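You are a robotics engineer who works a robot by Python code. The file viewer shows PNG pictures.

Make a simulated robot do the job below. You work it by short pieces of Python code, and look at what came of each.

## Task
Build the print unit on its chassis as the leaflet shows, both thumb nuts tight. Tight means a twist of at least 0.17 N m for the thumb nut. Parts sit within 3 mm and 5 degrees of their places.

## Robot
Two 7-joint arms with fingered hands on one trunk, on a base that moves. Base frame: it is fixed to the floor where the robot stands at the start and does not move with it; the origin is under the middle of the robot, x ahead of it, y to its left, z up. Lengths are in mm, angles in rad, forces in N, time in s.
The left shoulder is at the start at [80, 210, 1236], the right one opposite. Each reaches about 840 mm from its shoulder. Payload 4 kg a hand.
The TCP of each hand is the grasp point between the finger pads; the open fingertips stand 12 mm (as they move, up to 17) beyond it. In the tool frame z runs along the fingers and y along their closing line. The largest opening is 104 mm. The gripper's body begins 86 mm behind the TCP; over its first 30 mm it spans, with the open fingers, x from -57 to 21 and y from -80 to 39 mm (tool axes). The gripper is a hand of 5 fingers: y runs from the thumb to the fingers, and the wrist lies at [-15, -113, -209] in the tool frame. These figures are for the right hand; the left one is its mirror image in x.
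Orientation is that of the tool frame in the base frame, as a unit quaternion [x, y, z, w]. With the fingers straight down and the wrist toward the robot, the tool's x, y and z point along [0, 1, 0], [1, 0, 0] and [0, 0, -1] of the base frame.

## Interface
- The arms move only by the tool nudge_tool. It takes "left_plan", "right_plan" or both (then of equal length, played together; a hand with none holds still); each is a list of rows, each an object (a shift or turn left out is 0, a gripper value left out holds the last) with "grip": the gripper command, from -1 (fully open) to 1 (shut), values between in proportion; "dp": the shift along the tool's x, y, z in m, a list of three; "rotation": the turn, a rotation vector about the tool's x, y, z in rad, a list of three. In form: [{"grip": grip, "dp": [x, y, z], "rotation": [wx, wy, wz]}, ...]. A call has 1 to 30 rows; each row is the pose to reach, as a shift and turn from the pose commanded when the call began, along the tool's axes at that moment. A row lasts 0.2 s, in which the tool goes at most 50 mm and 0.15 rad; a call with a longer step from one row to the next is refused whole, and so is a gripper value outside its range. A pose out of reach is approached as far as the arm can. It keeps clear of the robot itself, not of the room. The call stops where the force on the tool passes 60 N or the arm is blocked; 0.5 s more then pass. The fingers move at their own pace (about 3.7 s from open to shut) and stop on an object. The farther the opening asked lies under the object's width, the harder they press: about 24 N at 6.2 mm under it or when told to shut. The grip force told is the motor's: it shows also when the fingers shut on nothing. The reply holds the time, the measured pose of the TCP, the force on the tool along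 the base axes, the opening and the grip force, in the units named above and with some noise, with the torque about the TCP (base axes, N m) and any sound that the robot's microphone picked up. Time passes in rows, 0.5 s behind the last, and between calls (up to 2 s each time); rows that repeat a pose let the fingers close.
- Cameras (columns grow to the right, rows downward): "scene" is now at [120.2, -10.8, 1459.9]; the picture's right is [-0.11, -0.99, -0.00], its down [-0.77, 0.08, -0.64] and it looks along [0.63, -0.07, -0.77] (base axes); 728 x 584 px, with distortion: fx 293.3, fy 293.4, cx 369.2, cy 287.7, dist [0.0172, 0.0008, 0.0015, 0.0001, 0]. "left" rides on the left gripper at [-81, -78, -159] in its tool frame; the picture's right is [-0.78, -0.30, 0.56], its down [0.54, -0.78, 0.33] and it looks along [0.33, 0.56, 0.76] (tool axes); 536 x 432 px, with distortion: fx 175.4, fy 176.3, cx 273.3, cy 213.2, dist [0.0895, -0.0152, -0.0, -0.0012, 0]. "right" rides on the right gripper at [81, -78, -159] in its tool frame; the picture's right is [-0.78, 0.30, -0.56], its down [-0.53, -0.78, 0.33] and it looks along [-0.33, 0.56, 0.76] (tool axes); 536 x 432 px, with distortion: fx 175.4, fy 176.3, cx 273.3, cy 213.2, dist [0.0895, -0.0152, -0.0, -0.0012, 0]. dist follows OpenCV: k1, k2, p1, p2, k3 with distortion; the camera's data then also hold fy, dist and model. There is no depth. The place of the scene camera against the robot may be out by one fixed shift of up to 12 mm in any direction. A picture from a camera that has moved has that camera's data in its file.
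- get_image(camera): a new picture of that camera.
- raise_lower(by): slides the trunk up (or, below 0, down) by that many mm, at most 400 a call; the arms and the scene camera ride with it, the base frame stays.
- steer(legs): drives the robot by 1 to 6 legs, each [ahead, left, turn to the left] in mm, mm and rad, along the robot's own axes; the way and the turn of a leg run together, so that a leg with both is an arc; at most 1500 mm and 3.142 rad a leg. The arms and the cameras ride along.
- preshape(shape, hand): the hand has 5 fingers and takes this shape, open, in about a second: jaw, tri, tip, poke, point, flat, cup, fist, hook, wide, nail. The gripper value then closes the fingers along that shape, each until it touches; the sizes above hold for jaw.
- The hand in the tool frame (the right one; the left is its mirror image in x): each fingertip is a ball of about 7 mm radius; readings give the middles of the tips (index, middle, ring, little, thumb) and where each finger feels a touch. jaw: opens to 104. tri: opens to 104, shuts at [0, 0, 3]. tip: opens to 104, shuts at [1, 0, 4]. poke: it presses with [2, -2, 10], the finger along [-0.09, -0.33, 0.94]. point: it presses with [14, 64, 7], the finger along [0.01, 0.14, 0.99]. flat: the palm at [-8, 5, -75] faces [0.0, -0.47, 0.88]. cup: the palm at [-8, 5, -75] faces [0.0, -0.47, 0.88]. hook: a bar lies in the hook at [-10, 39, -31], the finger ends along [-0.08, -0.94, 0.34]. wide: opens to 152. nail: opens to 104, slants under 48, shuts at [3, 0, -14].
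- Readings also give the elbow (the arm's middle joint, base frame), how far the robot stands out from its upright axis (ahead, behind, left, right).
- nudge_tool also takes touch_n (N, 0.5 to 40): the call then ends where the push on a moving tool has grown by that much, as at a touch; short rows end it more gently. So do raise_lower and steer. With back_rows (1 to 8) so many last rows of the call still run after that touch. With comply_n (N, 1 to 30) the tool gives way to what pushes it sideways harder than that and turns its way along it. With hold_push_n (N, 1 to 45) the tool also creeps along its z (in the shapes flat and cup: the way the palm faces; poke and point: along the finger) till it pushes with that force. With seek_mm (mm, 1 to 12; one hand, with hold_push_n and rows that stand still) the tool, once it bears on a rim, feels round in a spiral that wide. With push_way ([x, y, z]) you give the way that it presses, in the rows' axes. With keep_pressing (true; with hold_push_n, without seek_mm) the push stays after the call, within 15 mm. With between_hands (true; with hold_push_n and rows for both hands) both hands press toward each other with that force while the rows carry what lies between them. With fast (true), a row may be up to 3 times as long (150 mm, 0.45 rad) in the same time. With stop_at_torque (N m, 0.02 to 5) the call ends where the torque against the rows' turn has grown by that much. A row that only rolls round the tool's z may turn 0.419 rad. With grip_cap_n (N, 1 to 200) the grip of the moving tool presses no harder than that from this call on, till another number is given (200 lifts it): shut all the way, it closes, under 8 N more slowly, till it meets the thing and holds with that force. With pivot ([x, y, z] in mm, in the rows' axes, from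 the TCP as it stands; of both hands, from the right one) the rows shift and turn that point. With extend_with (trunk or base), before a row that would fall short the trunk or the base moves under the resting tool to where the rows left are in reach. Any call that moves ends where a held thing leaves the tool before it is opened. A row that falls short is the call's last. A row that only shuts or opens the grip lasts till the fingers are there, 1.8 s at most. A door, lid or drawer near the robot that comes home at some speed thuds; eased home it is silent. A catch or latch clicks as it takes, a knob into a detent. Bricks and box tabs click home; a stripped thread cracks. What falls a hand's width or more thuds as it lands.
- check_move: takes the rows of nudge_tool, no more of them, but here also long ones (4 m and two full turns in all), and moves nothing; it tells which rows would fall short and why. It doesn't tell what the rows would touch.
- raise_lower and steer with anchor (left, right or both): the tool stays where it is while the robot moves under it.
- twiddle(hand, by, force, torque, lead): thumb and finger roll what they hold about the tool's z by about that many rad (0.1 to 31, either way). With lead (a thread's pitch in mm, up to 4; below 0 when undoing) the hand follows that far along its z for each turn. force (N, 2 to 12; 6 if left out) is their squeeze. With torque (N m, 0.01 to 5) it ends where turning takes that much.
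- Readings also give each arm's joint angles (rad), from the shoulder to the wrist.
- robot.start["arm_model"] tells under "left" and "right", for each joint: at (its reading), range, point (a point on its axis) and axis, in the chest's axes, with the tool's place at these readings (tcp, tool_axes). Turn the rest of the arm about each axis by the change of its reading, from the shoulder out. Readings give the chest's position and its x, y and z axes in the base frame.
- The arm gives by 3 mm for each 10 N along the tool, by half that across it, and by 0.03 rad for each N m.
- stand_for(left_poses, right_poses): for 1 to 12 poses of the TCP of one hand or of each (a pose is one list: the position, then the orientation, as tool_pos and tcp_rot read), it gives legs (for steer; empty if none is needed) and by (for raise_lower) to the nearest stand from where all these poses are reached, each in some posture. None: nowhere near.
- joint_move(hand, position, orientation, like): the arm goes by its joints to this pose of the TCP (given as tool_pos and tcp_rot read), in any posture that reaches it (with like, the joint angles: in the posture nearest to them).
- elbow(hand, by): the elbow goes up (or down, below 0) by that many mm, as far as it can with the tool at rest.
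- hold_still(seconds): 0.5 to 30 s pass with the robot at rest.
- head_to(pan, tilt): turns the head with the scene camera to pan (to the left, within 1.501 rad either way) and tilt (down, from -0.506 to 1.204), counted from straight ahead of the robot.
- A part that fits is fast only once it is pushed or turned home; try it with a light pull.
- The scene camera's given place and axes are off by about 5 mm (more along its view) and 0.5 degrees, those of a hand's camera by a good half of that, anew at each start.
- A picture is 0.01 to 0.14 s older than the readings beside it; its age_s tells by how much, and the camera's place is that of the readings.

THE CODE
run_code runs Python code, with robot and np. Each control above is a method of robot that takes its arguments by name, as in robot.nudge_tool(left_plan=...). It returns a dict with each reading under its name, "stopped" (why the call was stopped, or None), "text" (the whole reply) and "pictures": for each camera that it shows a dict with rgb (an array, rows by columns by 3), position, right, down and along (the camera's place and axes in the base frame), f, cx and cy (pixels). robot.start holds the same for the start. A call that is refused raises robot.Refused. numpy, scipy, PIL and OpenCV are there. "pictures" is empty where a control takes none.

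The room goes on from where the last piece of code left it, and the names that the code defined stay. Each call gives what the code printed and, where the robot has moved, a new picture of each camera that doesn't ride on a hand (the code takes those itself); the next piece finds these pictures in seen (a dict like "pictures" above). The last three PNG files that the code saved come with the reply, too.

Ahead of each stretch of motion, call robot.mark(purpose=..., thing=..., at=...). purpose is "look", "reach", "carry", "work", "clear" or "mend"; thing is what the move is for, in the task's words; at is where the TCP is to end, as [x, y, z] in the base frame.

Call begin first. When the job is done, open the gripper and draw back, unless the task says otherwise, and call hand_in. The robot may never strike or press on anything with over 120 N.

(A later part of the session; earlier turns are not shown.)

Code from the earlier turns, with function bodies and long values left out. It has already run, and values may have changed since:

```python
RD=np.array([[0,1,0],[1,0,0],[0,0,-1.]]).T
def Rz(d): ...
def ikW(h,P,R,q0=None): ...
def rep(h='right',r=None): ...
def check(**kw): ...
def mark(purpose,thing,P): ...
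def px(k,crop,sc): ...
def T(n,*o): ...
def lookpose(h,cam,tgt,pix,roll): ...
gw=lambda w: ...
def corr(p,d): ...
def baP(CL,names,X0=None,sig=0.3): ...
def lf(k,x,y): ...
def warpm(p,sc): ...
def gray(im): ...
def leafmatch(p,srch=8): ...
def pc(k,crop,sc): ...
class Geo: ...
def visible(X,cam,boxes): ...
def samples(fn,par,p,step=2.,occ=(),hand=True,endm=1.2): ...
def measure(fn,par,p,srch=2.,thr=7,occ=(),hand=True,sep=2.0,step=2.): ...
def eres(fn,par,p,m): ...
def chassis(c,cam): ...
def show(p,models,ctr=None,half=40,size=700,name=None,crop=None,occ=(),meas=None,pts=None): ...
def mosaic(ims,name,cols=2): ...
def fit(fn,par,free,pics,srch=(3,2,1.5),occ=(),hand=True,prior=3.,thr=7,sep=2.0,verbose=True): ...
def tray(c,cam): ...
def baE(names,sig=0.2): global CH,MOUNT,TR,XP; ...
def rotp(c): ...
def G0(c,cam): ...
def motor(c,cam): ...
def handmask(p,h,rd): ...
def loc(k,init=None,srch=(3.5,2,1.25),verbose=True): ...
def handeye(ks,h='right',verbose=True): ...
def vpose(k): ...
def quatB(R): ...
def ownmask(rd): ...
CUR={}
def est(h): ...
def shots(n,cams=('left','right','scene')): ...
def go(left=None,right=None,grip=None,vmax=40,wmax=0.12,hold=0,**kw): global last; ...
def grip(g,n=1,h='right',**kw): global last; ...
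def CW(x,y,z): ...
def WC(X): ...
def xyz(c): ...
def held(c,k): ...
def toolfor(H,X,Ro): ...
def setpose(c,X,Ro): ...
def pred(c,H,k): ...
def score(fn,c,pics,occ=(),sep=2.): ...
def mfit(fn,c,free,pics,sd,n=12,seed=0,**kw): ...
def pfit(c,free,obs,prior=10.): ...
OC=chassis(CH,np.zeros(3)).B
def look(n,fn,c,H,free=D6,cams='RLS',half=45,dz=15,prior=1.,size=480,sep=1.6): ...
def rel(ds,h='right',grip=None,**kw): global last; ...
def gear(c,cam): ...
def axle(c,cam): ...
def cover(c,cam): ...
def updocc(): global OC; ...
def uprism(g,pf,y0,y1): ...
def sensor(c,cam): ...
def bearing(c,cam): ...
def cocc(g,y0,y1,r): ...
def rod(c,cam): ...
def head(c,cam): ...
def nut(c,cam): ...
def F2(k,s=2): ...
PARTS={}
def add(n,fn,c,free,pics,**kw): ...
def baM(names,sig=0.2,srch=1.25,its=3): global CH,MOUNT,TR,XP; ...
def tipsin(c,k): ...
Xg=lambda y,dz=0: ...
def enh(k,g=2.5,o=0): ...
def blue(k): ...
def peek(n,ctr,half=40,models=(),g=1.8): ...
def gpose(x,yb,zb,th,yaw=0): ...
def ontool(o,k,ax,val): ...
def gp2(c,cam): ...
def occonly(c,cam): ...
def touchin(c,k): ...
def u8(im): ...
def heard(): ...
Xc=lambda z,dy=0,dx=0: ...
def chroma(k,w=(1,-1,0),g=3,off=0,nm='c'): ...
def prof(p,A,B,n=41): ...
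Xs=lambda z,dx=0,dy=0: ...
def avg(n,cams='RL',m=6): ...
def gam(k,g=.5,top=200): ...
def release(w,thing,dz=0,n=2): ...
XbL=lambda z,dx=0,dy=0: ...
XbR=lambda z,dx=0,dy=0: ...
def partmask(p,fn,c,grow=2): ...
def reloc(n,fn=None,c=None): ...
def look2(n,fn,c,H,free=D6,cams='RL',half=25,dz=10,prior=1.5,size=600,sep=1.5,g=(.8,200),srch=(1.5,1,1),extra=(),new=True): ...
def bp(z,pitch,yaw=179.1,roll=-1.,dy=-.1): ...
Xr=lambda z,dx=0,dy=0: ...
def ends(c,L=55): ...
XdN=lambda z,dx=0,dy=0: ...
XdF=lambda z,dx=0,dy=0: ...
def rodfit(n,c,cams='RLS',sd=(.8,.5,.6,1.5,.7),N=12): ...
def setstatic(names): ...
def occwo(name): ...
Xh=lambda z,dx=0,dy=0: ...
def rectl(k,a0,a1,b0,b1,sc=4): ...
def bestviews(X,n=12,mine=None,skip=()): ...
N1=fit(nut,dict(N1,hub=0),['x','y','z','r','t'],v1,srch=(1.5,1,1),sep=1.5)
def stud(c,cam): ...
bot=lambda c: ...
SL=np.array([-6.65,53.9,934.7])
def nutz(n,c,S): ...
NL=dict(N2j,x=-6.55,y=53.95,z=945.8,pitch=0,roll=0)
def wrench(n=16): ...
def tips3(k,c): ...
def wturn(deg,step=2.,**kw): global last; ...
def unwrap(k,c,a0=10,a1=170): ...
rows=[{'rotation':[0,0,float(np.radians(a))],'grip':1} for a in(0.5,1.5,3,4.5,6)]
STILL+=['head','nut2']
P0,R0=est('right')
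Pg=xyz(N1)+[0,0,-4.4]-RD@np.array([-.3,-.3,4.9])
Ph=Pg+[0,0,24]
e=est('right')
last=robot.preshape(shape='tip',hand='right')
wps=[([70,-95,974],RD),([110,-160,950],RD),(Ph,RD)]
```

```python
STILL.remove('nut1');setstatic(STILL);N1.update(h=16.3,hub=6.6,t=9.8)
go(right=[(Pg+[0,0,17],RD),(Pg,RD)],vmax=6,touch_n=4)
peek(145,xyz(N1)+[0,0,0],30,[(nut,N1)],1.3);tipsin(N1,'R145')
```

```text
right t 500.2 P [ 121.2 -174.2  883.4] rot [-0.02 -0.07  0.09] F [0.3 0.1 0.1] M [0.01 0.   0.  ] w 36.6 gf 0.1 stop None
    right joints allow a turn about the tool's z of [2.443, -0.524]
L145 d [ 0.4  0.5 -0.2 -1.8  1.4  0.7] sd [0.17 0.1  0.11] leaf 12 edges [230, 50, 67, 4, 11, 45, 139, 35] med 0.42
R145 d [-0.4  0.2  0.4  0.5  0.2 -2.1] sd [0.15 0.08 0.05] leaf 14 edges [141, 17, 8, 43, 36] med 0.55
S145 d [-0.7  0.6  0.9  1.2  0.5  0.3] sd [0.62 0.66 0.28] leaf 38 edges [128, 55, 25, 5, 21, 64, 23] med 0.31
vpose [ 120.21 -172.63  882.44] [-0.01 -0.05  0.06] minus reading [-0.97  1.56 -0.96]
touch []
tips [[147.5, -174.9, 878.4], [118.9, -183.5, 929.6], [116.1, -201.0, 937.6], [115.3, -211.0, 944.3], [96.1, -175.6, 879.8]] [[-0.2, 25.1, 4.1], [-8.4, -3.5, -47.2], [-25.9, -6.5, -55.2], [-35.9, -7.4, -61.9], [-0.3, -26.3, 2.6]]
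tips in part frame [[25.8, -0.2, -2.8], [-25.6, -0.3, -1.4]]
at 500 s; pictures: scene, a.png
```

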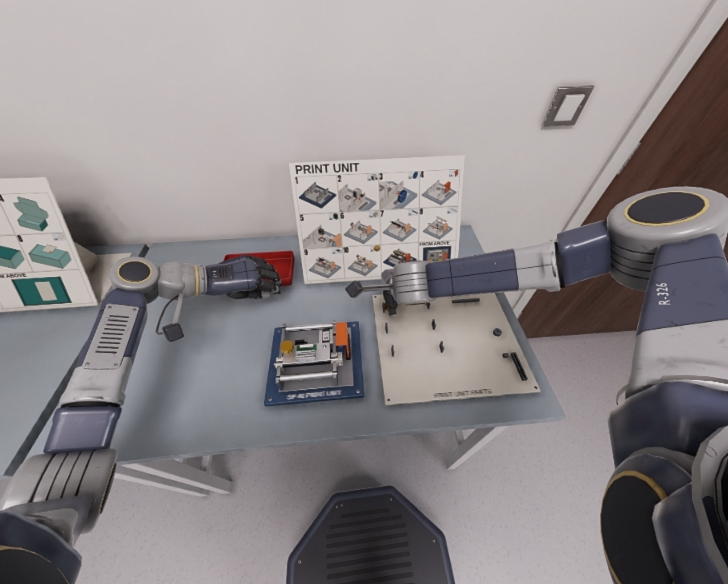

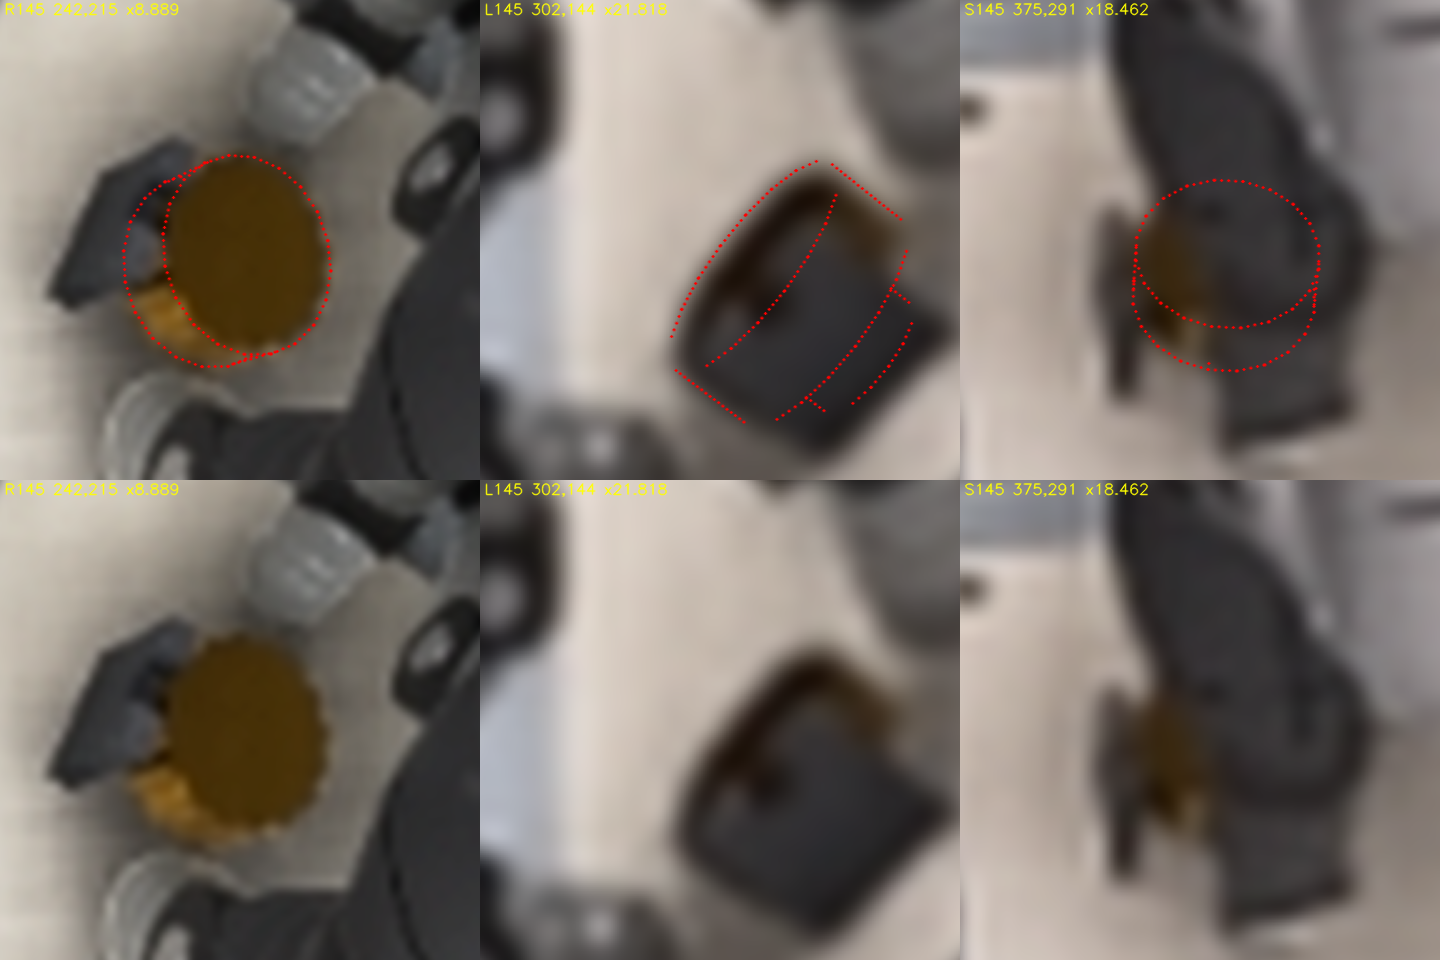

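```python
rel([[0,-.2,-.7]]*2,grip=gw(30),grip_cap_n=8)
grip(1,2,grip_cap_n=8)
N1a=look2(146,nut,N1,None,free=['x','y'],cams='RS',half=25,dz=0,g=(.7,160))
HN=held(N1a,'R146');print(HN[0])
assert sum(t is not None for t in last['right_touch'])==2 and np.abs(HN[0][:2]).max()<1.5
R20=Rz(20)@RD;SR=np.array([-7.45,-18.0,934.7]);Pt=SR+[0,0,16.3+7]-R20@HN[0]
mark('carry','thumb nut',Pt-[0,0,8])
rel([[0,-.5,3],[0,-1.5,9],[0,-2,17],[0,-2,27]])
assert last['stopped'] is None and last['right_width']>18
go(right=[([110,-160,948],Rz(3)@RD),([75,-115,972],Rz(9)@RD),([2,-30,972],Rz(19)@RD),(Pt,R20)],vmax=22)
N1b=look2(147,nut,N1a,HN,free=['x','y','z','pitch','roll'],half=24,dz=-12,g=(.7,200),prior=1.,sep=1.2,cams='RLS');print(bot(N1b)-SR)
```

```text
right t 501.3 P [ 121.9 -173.8  882.7] rot [-0.02 -0.07  0.09] F [0.3 0.7 0.3] M [ 0.04 -0.06 -0.01] w 28.5 gf 0.0 stop None
    right joints allow a turn about the tool's z of [2.443, -0.524]
right t 502.8 P [ 121.9 -173.8  882.6] rot [-0.02 -0.07  0.09] F [ 0.3 -0.2 -0.4] M [-0.01 -0.    0.03] w 22.2 gf 7.7 stop None
    right_mean force [-0.22, -0.23, 0.02]
    right_touch [[0.2, 13.5, 3.7], None, None, None, [1.1, -10.4, 1.6]]
    right joints allow a turn about the tool's z of [2.443, -0.524]
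[0.6, 17.4, 4.6] [-0.1, -15.8, 1.6]
L146 d [ 0.4  0.5 -0.2 -1.8  1.2  0.6] sd [0.17 0.1  0.12] leaf 12 edges [227, 47, 67, 11, 45, 139, 35] med 0.4
R146 d [-1.5  0.9  0.8  0.5 -0.4 -0.5] sd [0.16 0.08 0.05] leaf 14 edges [140, 17, 9, 45, 34] med 0.55
S146 d [-0.7  0.6  0.9  1.2  0.5  0.2] sd [0.63 0.66 0.28] leaf 38 edges [131, 55, 25, 4, 21, 63, 23] med 0.3
vpose [ 121.26 -172.74  881.6 ] [-0.05 -0.03  0.1 ] minus reading [-0.63  1.08 -1.  ]
R146 d [-1.4  0.9  0.8  0.6 -0.5 -0.4] sd [0.17 0.08 0.06] leaf 14 edges [135, 17, 8, 45, 34] med 0.54
vpose [ 121.26 -172.76  881.62] [-0.04 -0.03  0.1 ]
pred {'x': 119.52, 'y': -172.66, 'z': 881.17, 'yaw': 0.0, 'pitch': 0.0, 'roll': 0.0}
x=119.94(0.60) y=-171.87(0.40)
[('R146', 13, 0.19), ('S146', 18, 0.31)]
in chassis frame [ 122.08 -174.2   881.17]
touch in part frame [[14.8, -0.7, -3.2], [-9.1, 0.2, -1.2]]
[ 0.886 -1.325  0.446]
right t 504.0 P [ 120.1 -175.2  910.5] rot [-0.02 -0.07  0.09] F [ 0.4 -0.2 -0.2] M [0.03 0.01 0.01] w 22.2 gf 8.1 stop None
    right_touch [[0.1, 13.3, 4.0], None, None, None, [1.2, -11.0, 2.9]]
    right joints allow a turn about the tool's z of [2.618, -0.524]
right t 506.8 P [ -6.5 -19.9 960.3] rot [19.69 -0.1  -0.05] F [-0.4  0.5 -0.3] M [ 0.02 -0.02 -0.03] w 22.2 gf 8.3 stop None
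    right_touch [[0.0, 13.0, 3.7], None, None, None, [1.2, -10.5, 2.6]]
    right joints allow a turn about the tool's z of [1.92, -0.698]
L147 d [ 0.4  0.8 -0.3 -1.6  1.   0.2] sd [0.17 0.1  0.11] leaf 12 edges [213, 54, 63, 8, 7, 29, 137, 40] med 0.38
R147 d [-0.2 -1.3 -0.   0.  -0.6 -2.3] sd [0.17 0.15 0.13] leaf 19 edges [141, 14, 11, 12, 101, 26] med 0.33
S147 d [-0.4  0.6  0.8  1.2  0.  -0.1] sd [0.64 0.76 0.3 ] leaf 38 edges [52, 43, 1, 22, 1] med 0.25
vpose [ -6.13 -17.73 958.91] [19.91 -0.04 -0.12] minus reading [ 0.39  2.22 -1.39]
R147 d [-0.2 -1.3 -0.   0.  -0.6 -2.3] sd [0.17 0.15 0.13] leaf 18 edges [159, 15, 11, 12, 104, 25] med 0.34
vpose [ -6.12 -17.72 958.9 ] [19.9  -0.04 -0.12]
pred {'x': -7.67, 'y': -17.34, 'z': 958.45, 'yaw': 19.95, 'pitch': 0.03, 'roll': -0.23}
x=-6.53(0.31) y=-16.93(0.22) z=958.22(0.17) pitch=2.47(1.31) roll=-1.08(0.88)
[('R147', 17, 0.74), ('L147', 33, 0.36), ('S147', 20, 0.43)]
in chassis frame [ -6.27 -20.81 958.22]
touch in part frame [[13.2, -0.9, -2.5], [-10.3, 0.4, -2.4]]
[0.367 0.542 7.236]
at 507 s; pictures: scene, a.png
```

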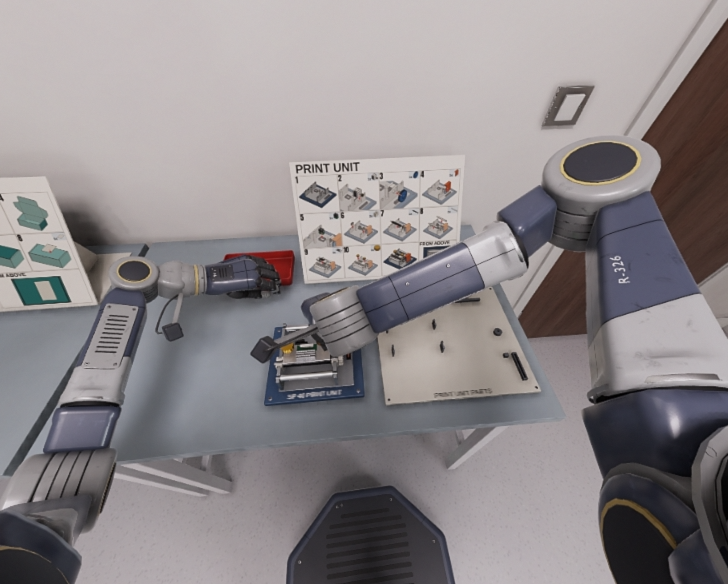

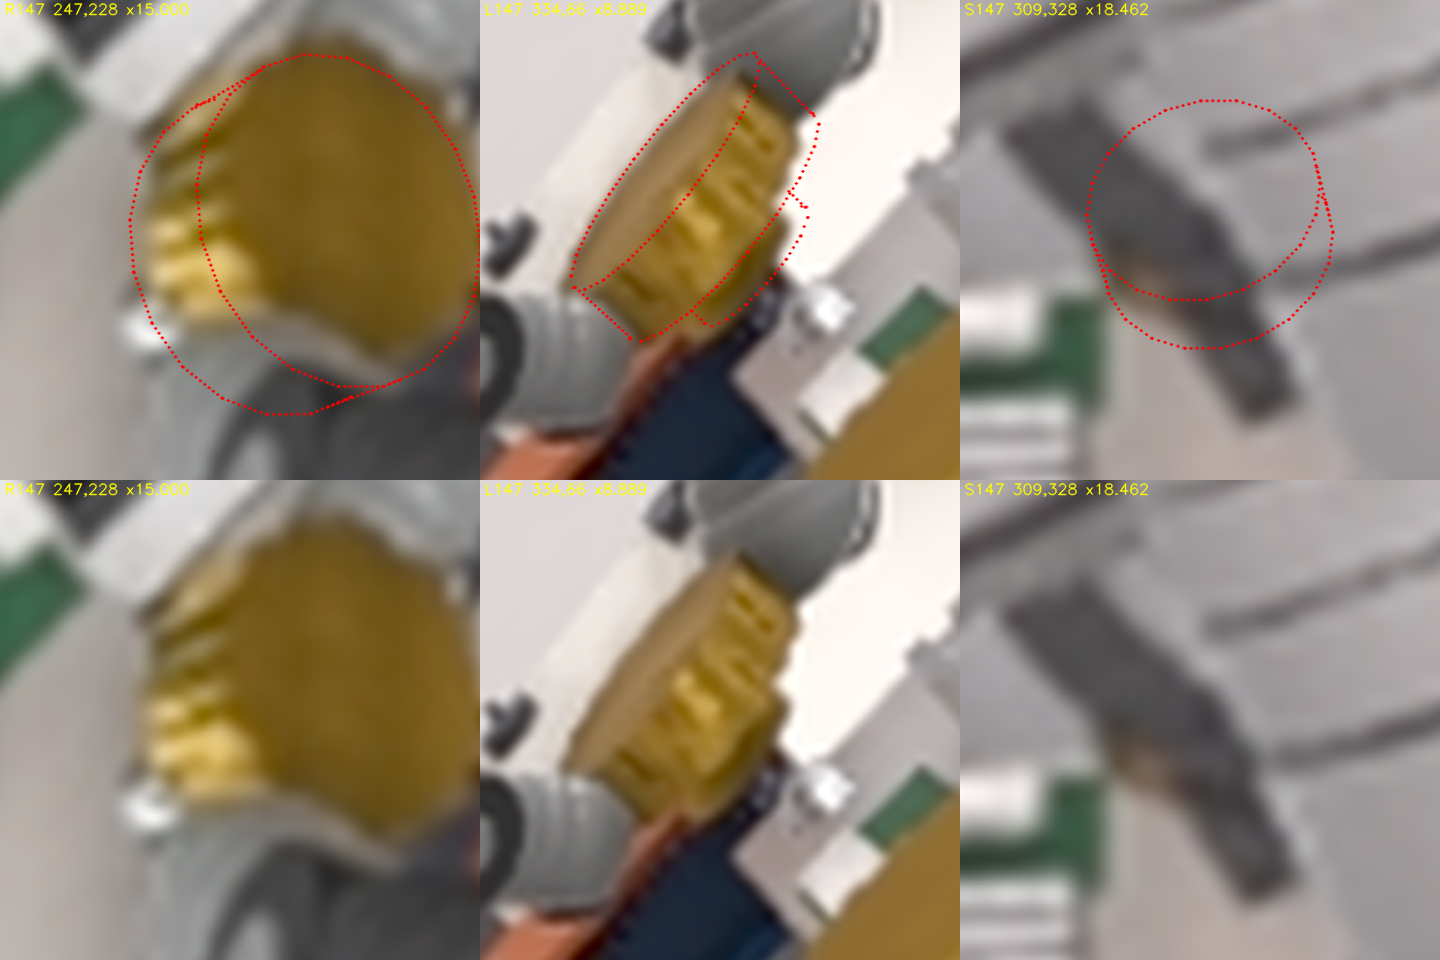

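```python
N1b=mfit(nut,dict(N1b,x=N1b['x']+1.5,pitch=0,roll=0),['x','y','z','pitch','roll'],[gam('R147',.7),gam('L147',.7)],[.6,.6,.5,2,2],n=10,sep=1.2,occ=OC,prior=3)
print(bot(N1b),held(N1b,'R147')[0])
sR=dict(x=-7.45,y=-18.0,z=934.2,yaw=0,r=3,t=4)
ims=[show(gam(k,.7,200),ms,xyz(N1b)-[0,0,10],24,600) for ms in([(nut,N1b),(stud,sR)],) for k in('R147','L147')]
mosaic(ims,'a.png',2)
bv=bestviews(np.array([-7.5,-18,933.]),300);sel=[]
for b in bv:
    if all(abs(b[2]-s[2])+abs(b[3]-s[3])>9 for s in sel): sel.append(b)
print(sel)
mosaic([show(gam(k,1,230),[(stud,dict(sR,t=11))],[-7.5,-18,930],10,300) for k in [b[1] for b in sel[:17]]+['R125','L144','L147']],'b.png',5)
```

```text
39.7 [-4.53, -16.89, 958.34, 2.77, 0.48]
39.5 [-4.46, -16.93, 958.34, 3.18, 0.25]
39.4 [-4.46, -16.88, 958.38, 3.46, 0.63]
x=-4.48(0.12) y=-16.88(0.19) z=958.36(0.12) pitch=3.33(0.70) roll=0.50(0.65)
[('R147', 18, 0.15), ('L147', 41, 0.2)]
[ -5.413 -17.066 942.092] [0.236 1.834 0.533]
[(24.8, 'R31', 37, -28), (16.5, 'R35', 52, 40), (12.3, 'R29', 63, -71), (10.8, 'R63', 29, 43), (10.4, 'R115', 44, -79), (9.7, 'L4', 20, -89), (8.8, 'R68', 47, -65), (8.0, 'R5', 15, 82), (7.9, 'R0', 38, 71), (7.4, 'R49', 43, 59), (7.3, 'R33', 65, 43), (7.2, 'R8', 12, 72), (7.2, 'L2b', 53, -72), (6.6, 'R4', 30, 96), (5.8, 'R136', 42, -128), (5.7, 'R61', 49, 66), (5.1, 'R28', 54, 57), (2.9, 'S0', 43, 33), (2.6, 'S99', 60, 12), (0.9, 'L1', 85, -180)]
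at 507 s; pictures: a.png, b.png
```

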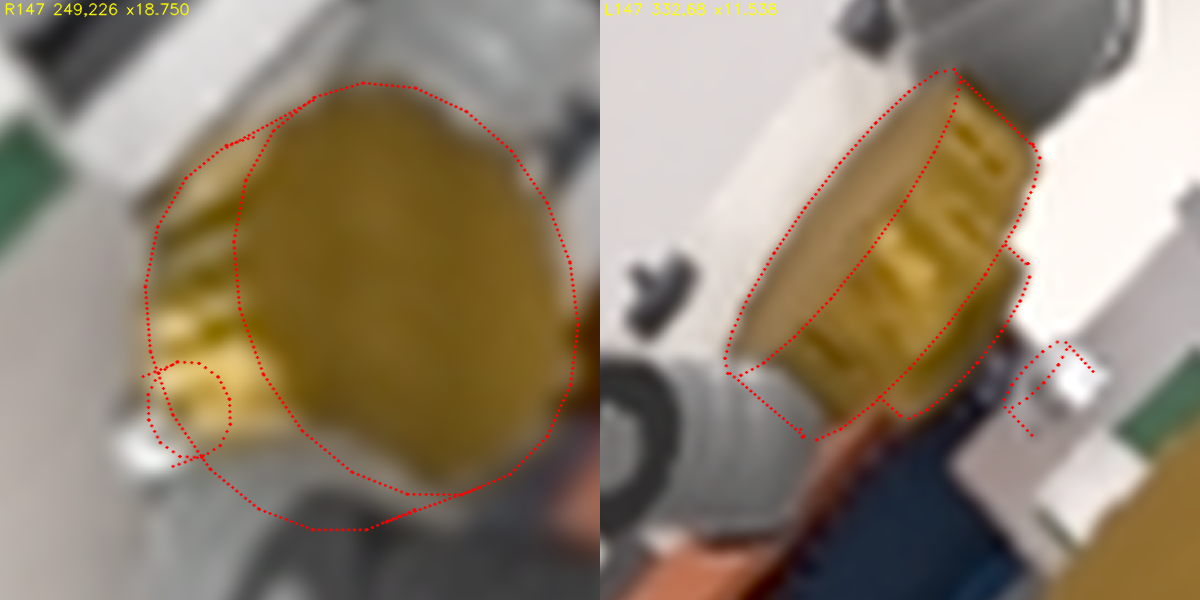

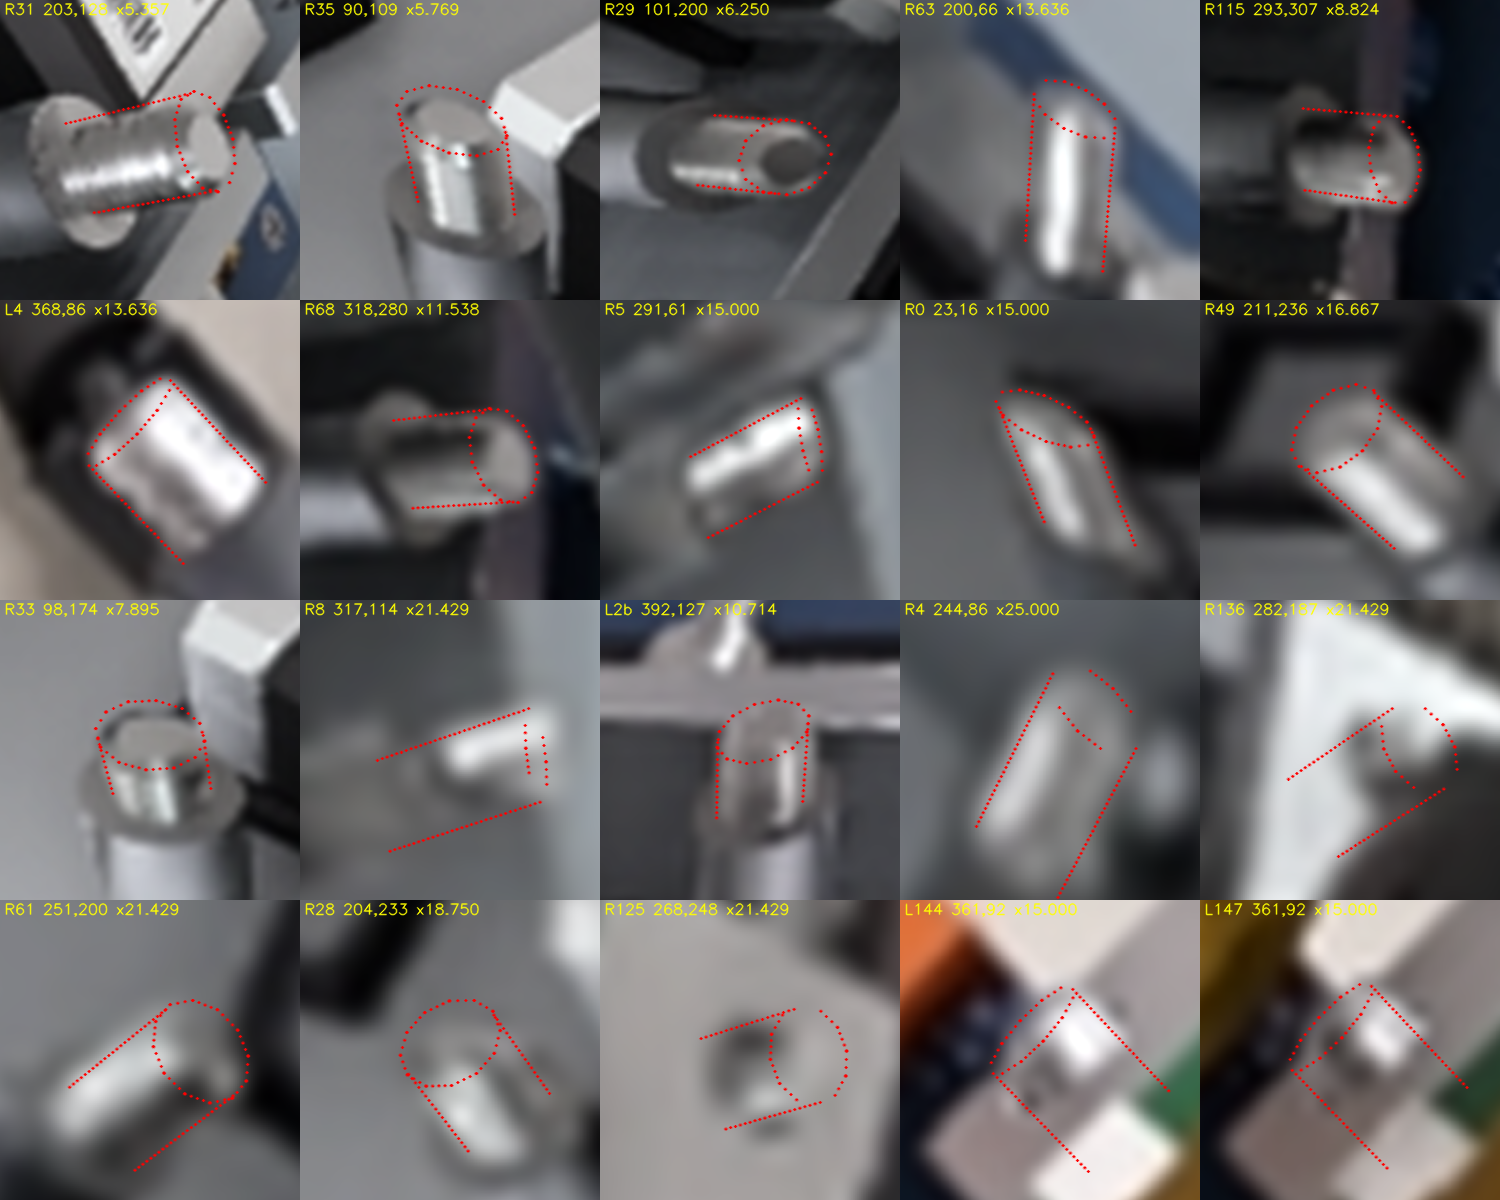

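```python
SR=np.array([-7.5,-18.05,934.7]);HN=held(N1b,'R147')
Ro=rotp(dict(N1b,pitch=.8,roll=.3));Pt,Rt=toolfor(HN,SR+[0,0,2.5]+Ro@[0,0,16.3],Ro)
go(right=[(Pt,Rt)],vmax=2.5,touch_n=3)
N1c=look2(148,nut,N1b,HN,free=['x','y','z','pitch','roll'],half=22,dz=-10,g=(.7,200),prior=1.5,sep=1.2);print(bot(N1c)-SR)
```

```text
right t 508.3 P [ -8.5 -18.3 953. ] rot [19.7  -2.23  0.73] F [ 0.2 -0.5  0.1] M [ 0.03 -0.01 -0.02] w 23.8 gf 7.9 stop None
    right_touch [[0.8, 12.0, 2.8], None, None, None, [1.1, -13.1, 1.4]]
    right joints allow a turn about the tool's z of [1.92, -0.698]
L148 d [ 0.5  0.6 -0.3 -1.6  1.   0.4] sd [0.17 0.1  0.12] leaf 12 edges [216, 52, 64, 8, 7, 23, 139, 38] med 0.34
R148 d [ 0.3 -0.6 -0.2 -0.3  0.3 -1.2] sd [0.17 0.14 0.13] leaf 20 edges [143, 13, 7, 12, 95, 27] med 0.35
S148 d [-0.6  0.   0.8  0.5  0.4  0.3] sd [0.72 0.7  0.3 ] leaf 39 edges [43, 39, 7, 1] med 0.23
vpose [ -8.91 -18.18 952.61] [19.89 -2.18  0.67] minus reading [-0.4   0.17 -0.39]
R148 d [ 0.3 -0.6 -0.2 -0.4  0.3 -1.2] sd [0.16 0.15 0.13] leaf 20 edges [161, 13, 9, 12, 1, 100, 27] med 0.38
vpose [ -8.86 -18.18 952.62] [19.89 -2.18  0.66]
pred {'x': -7.19, 'y': -17.32, 'z': 952.16, 'yaw': 19.92, 'pitch': 1.06, 'roll': 0.5}
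x=-7.54(0.15) y=-17.47(0.21) z=952.41(0.17) pitch=0.52(0.87) roll=0.01(0.80)
[('R148', 19, 0.22), ('L148', 38, 0.22)]
in chassis frame [ -7.27 -21.36 952.41]
touch in part frame [[10.6, 0.6, -2.0], [-14.5, 0.9, -1.8]]
[-0.182  0.535  1.409]
at 508 s; pictures: scene, a.png
```

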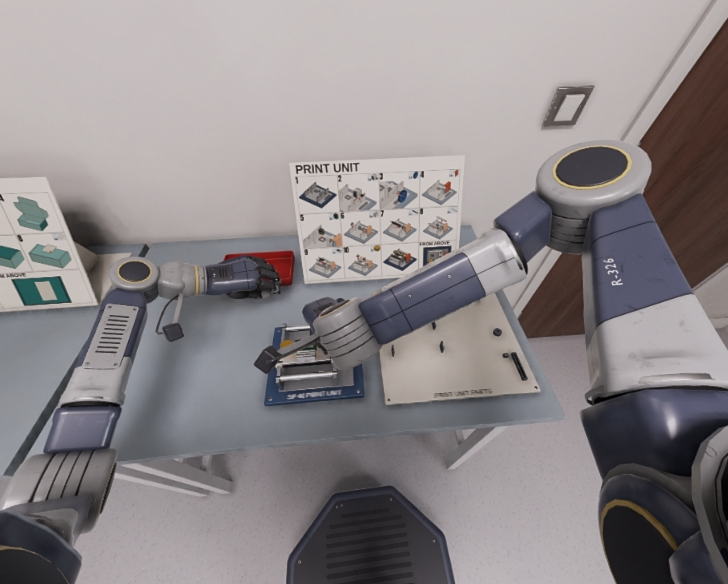

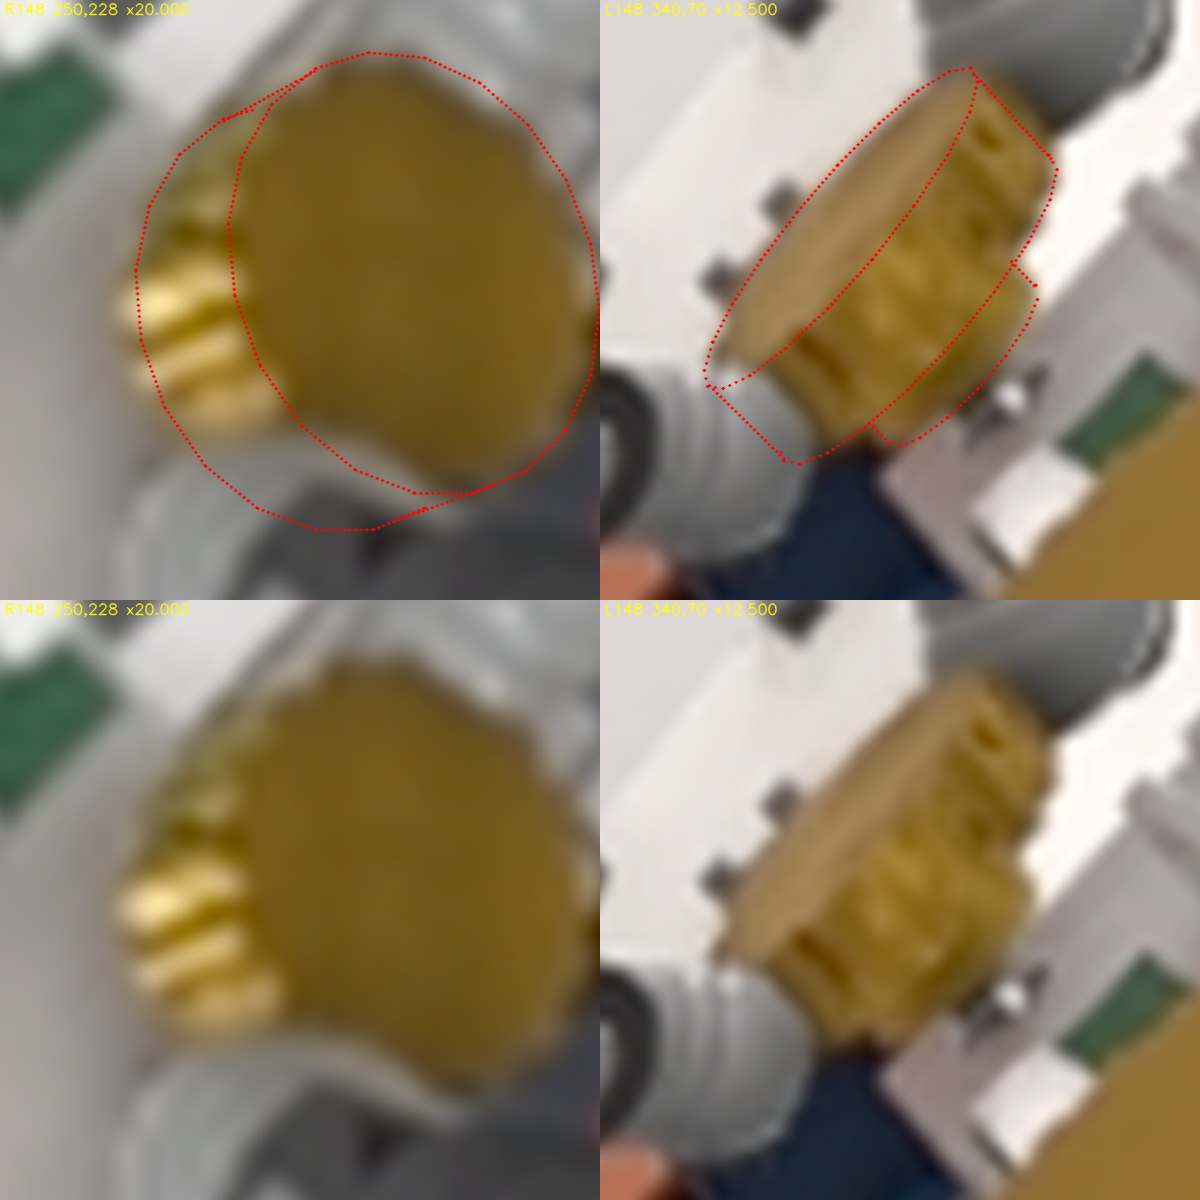

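```python
HN=held(N1c,'R148');d=np.array([.1,-.5,0])
rel([d+[0,0,-.6*i] for i in range(1,11)],touch_n=3);heard()
N1d=look2(149,nut,N1c,HN,free=['x','y','z','pitch','roll'],half=22,dz=-10,g=(.7,200),prior=1.2,sep=1.2);print(bot(N1d)-SR,nutz(149,N1d,SR))
```

```text
right t 510.1 P [ -8.8 -20.5 950.7] rot [19.7  -2.19  0.63] F [ 0.8  0.3 -1.9] M [-0.    0.06  0.03] w 23.4 gf 8.0 stop stopped in row 7 (right hand): the force on the tool changed by as much as was asked; the commanded pose now lies on the row's line, as far along as the tool got
    right_touch [[0.2, 12.7, 3.5], None, None, None, [0.9, -10.9, 3.0]]
    right joints allow a turn about the tool's z of [1.92, -0.698]
    stopped in row 7 (right hand) the force on the tool changed by as much as was asked; the commanded pose now lies on the row's line, as far along as the tool got
sound: []
L149 d [ 0.4  0.7 -0.2 -1.6  1.1  0.3] sd [0.17 0.1  0.12] leaf 12 edges [211, 51, 66, 8, 6, 25, 134, 38] med 0.38
R149 d [-0.1  0.   0.6 -1.1 -0.4 -0.9] sd [0.17 0.15 0.13] leaf 20 edges [143, 13, 7, 12, 96, 28] med 0.35
S149 d [-0.5 -0.   0.9  0.4  0.3  0.3] sd [0.7  0.69 0.3 ] leaf 39 edges [43, 39, 5, 1] med 0.22
vpose [ -8.7  -19.52 949.85] [19.86 -2.1   0.62] minus reading [ 0.09  0.95 -0.85]
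R149 d [-0.  -0.   0.6 -1.2 -0.4 -0.9] sd [0.15 0.15 0.13] leaf 20 edges [162, 13, 10, 12, 2, 100, 28] med 0.37
vpose [ -8.67 -19.52 949.88] [19.86 -2.09  0.62]
pred {'x': -7.36, 'y': -18.82, 'z': 949.67, 'yaw': 19.89, 'pitch': 0.61, 'roll': 0.0}
x=-7.33(0.15) y=-18.26(0.24) z=949.92(0.15) pitch=0.85(0.75) roll=-0.32(0.64)
[('R149', 21, 0.23), ('L149', 36, 0.17)]
in chassis frame [ -7.05 -22.15 949.92]
touch in part frame [[11.2, -0.5, -2.9], [-12.4, 0.2, -3.6]]
[-0.023 -0.377 -1.078] 950.005718654309
at 510 s; pictures: scene, a.png
```

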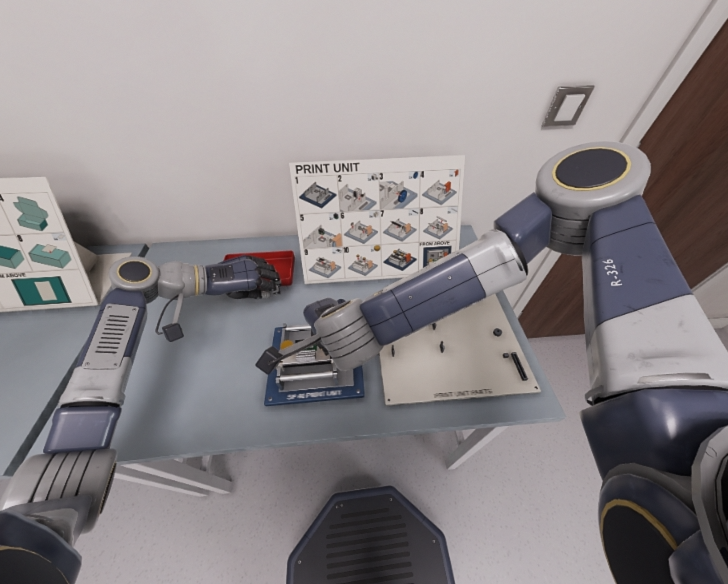

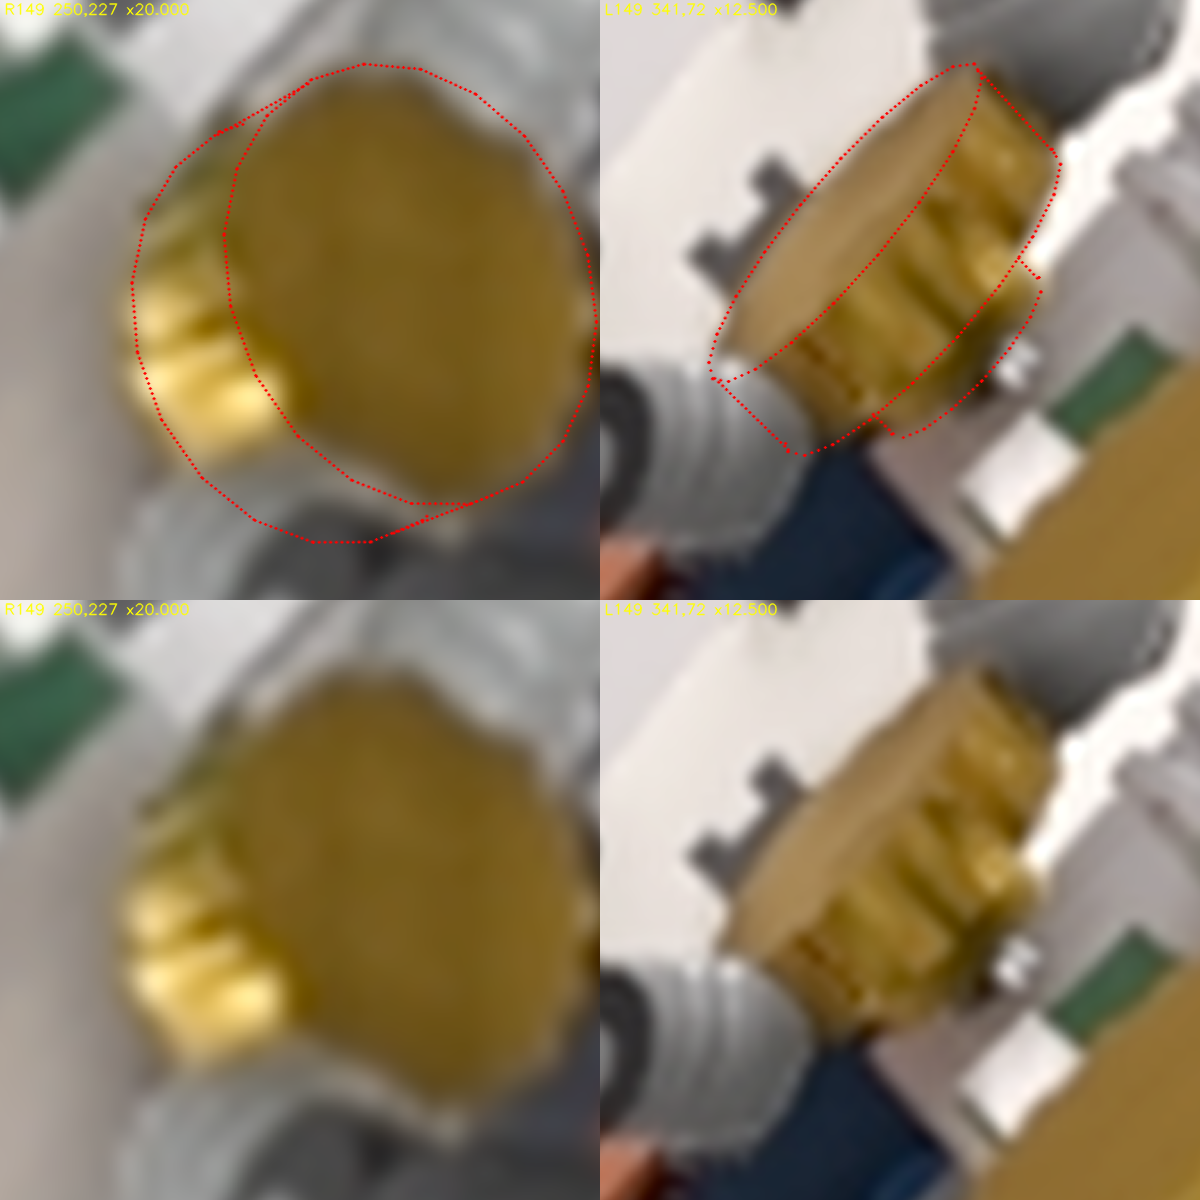

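```python
P0,R0=est('right');mark('work','thumb nut',[SR[0],SR[1],945.6])
rel([[.6,.8,-.8]])
last=robot.twiddle(hand='right',by=6.3,force=7,lead=1.25);rep();print(last['text'][-120:])
N1e=look2(150,nut,dict(N1d,z=N1d['z']-1.2),None,free=['x','y','z','pitch','roll'],half=30,dz=-10,g=(.7,200),prior=1.,sep=1.2);print(bot(N1e)-SR,nutz(150,N1e,SR));tipsin(N1e,'R150')
```

```text
right t 510.5 P [-10.4 -19.6 950.2] rot [19.7  -2.19  0.63] F [-0.  -0.9  1. ] M [ 0.01  0.08 -0.04] w 23.2 gf 8.3 stop None
    right_touch [[-0.3, 13.5, 3.1], None, None, None, [0.1, -11.2, 3.2]]
    right joints allow a turn about the tool's z of [1.92, -0.698]
right t 531.0 P [ -8.  -18.6 949.2] rot [19.7  -2.23  0.73] F [-0.7  0.1  0. ] M [ 0.02  0.01 -0.03] w 27.7 gf 0.0 stop None
    fingers rolled 6.388
    strokes 10
8], [0.3387, 0.9409, -0.0007], [0.0029, -0.0003, 1.0]]
head pan, tilt: [-0.106, 0.878]
fingers rolled: 6.388
strokes: 10
L150 d [ 0.5  0.6 -0.1 -1.6  0.9  0.1] sd [0.17 0.1  0.12] leaf 12 edges [217, 52, 61, 8, 21, 135, 39] med 0.37
R150 d [-1.3 -0.1  0.5  0.2  0.2 -1.1] sd [0.17 0.14 0.13] leaf 20 edges [141, 13, 5, 13, 96, 28] med 0.31
S150 d [-0.6 -0.1  0.9  0.4  0.3  0.3] sd [0.7 0.7 0.3] leaf 39 edges [45, 39, 5, 2] med 0.24
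vpose [ -8.85 -17.97 948.43] [19.86 -2.19  0.67] minus reading [-0.85  0.61 -0.77]
R150 d [-1.3 -0.2  0.5  0.2  0.2 -1.1] sd [0.15 0.14 0.12] leaf 20 edges [163, 13, 6, 12, 102, 27] med 0.3
vpose [ -8.82 -17.96 948.44] [19.85 -2.18  0.67]
pred {'x': -7.33, 'y': -18.26, 'z': 948.72, 'yaw': 19.89, 'pitch': 0.85, 'roll': -0.32}
x=-7.44(0.12) y=-18.33(0.22) z=948.47(0.14) pitch=1.00(0.65) roll=0.17(0.67)
[('R150', 29, 0.21), ('L150', 39, 0.17)]
in chassis frame [ -7.16 -22.22 948.47]
[-0.221 -0.334 -2.525] 948.4959537660699
tips in part frame [[20.6, 8.3, -3.5], [-20.4, -5.8, -4.6]]
at 531 s; pictures: scene, a.png
```

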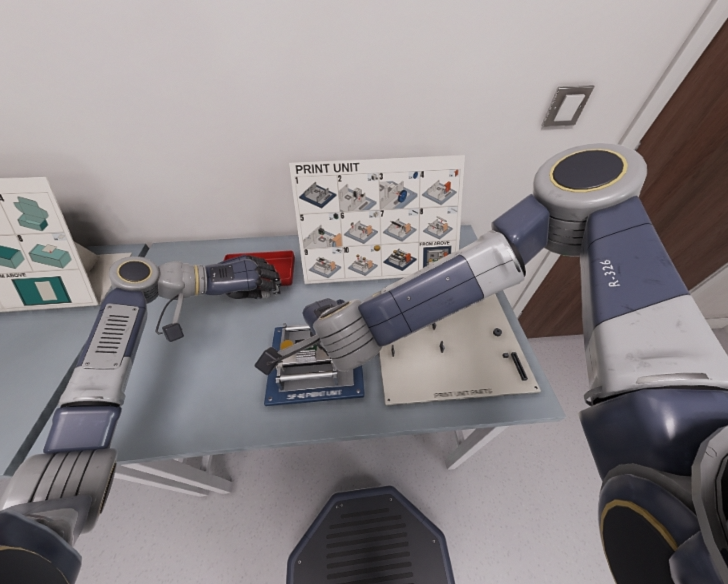

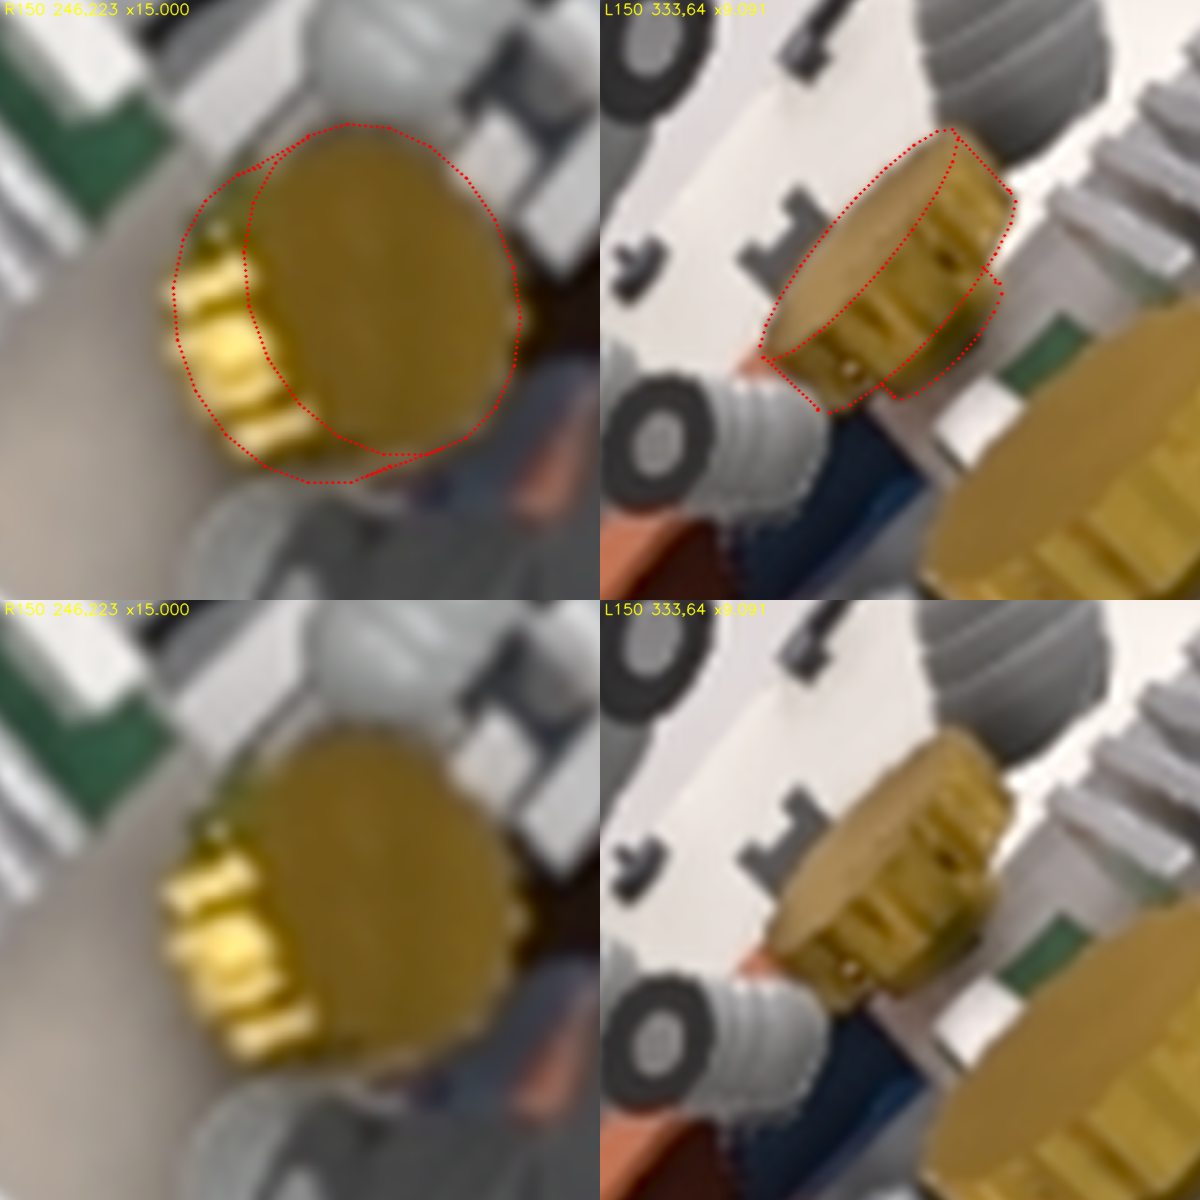

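```python
last=robot.twiddle(hand='right',by=12.5,force=9,lead=1.2);rep();print(last['text'][-220:])
N1f=look2(151,nut,dict(N1e,z=N1e['z']-2.4),None,free=['x','y','z','pitch','roll'],half=30,dz=-10,g=(.7,200),prior=1.,sep=1.2);print(bot(N1f)-SR,nutz(151,N1f,SR),nutz(151,NL,SL));tipsin(N1f,'R151')
```

```text
right t 567.4 P [ -7.6 -18.3 947. ] rot [19.7  -2.23  0.73] F [0.  0.  0.7] M [0.04 0.   0.01] w 26.4 gf 0.1 stop None
    right_mean force [-0.66, 0.14, -0.09]
    fingers rolled 12.444
    strokes 17
, 270.0, 431.0, 336.0]
chest position: [257.0, 201.1, 1239.2]
chest axes: [[0.9409, -0.3387, -0.0028], [0.3387, 0.9409, -0.0007], [0.0029, -0.0003, 1.0]]
head pan, tilt: [-0.106, 0.878]
fingers rolled: 12.444
strokes: 17
L151 d [ 0.5  0.7 -0.  -1.3  0.9 -0.3] sd [0.17 0.1  0.11] leaf 12 edges [213, 49, 64, 8, 25, 126, 41] med 0.39
R151 d [ 1.1  0.3 -0.4 -1.4 -1.7  0.4] sd [0.18 0.16 0.13] leaf 19 edges [141, 12, 5, 13, 95, 28] med 0.35
S151 d [-0.5 -0.   0.9  0.5  0.2  0.2] sd [0.69 0.69 0.3 ] leaf 39 edges [44, 40, 5, 2] med 0.23
vpose [ -8.35 -17.82 946.22] [19.87 -2.17  0.69] minus reading [-0.78  0.49 -0.78]
R151 d [ 1.1  0.3 -0.4 -1.4 -1.7  0.4] sd [0.16 0.16 0.13] leaf 19 edges [160, 12, 8, 13, 100, 26] med 0.35
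vpose [ -8.35 -17.82 946.24] [19.87 -2.17  0.69]
pred {'x': -7.44, 'y': -18.33, 'z': 946.07, 'yaw': 19.89, 'pitch': 1.0, 'roll': 0.17}
x=-7.41(0.14) y=-18.64(0.23) z=945.73(0.16) pitch=0.31(0.86) roll=-0.23(0.72)
[('R151', 27, 0.31), ('L151', 35, 0.19)]
in chassis frame [ -7.13 -22.53 945.73]
[ 0.026 -0.678 -5.273] 945.9456033864028 945.729836658594
tips in part frame [[20.5, 7.3, -2.8], [-20.6, -3.8, -4.6]]
at 567 s; pictures: scene, a.png
```

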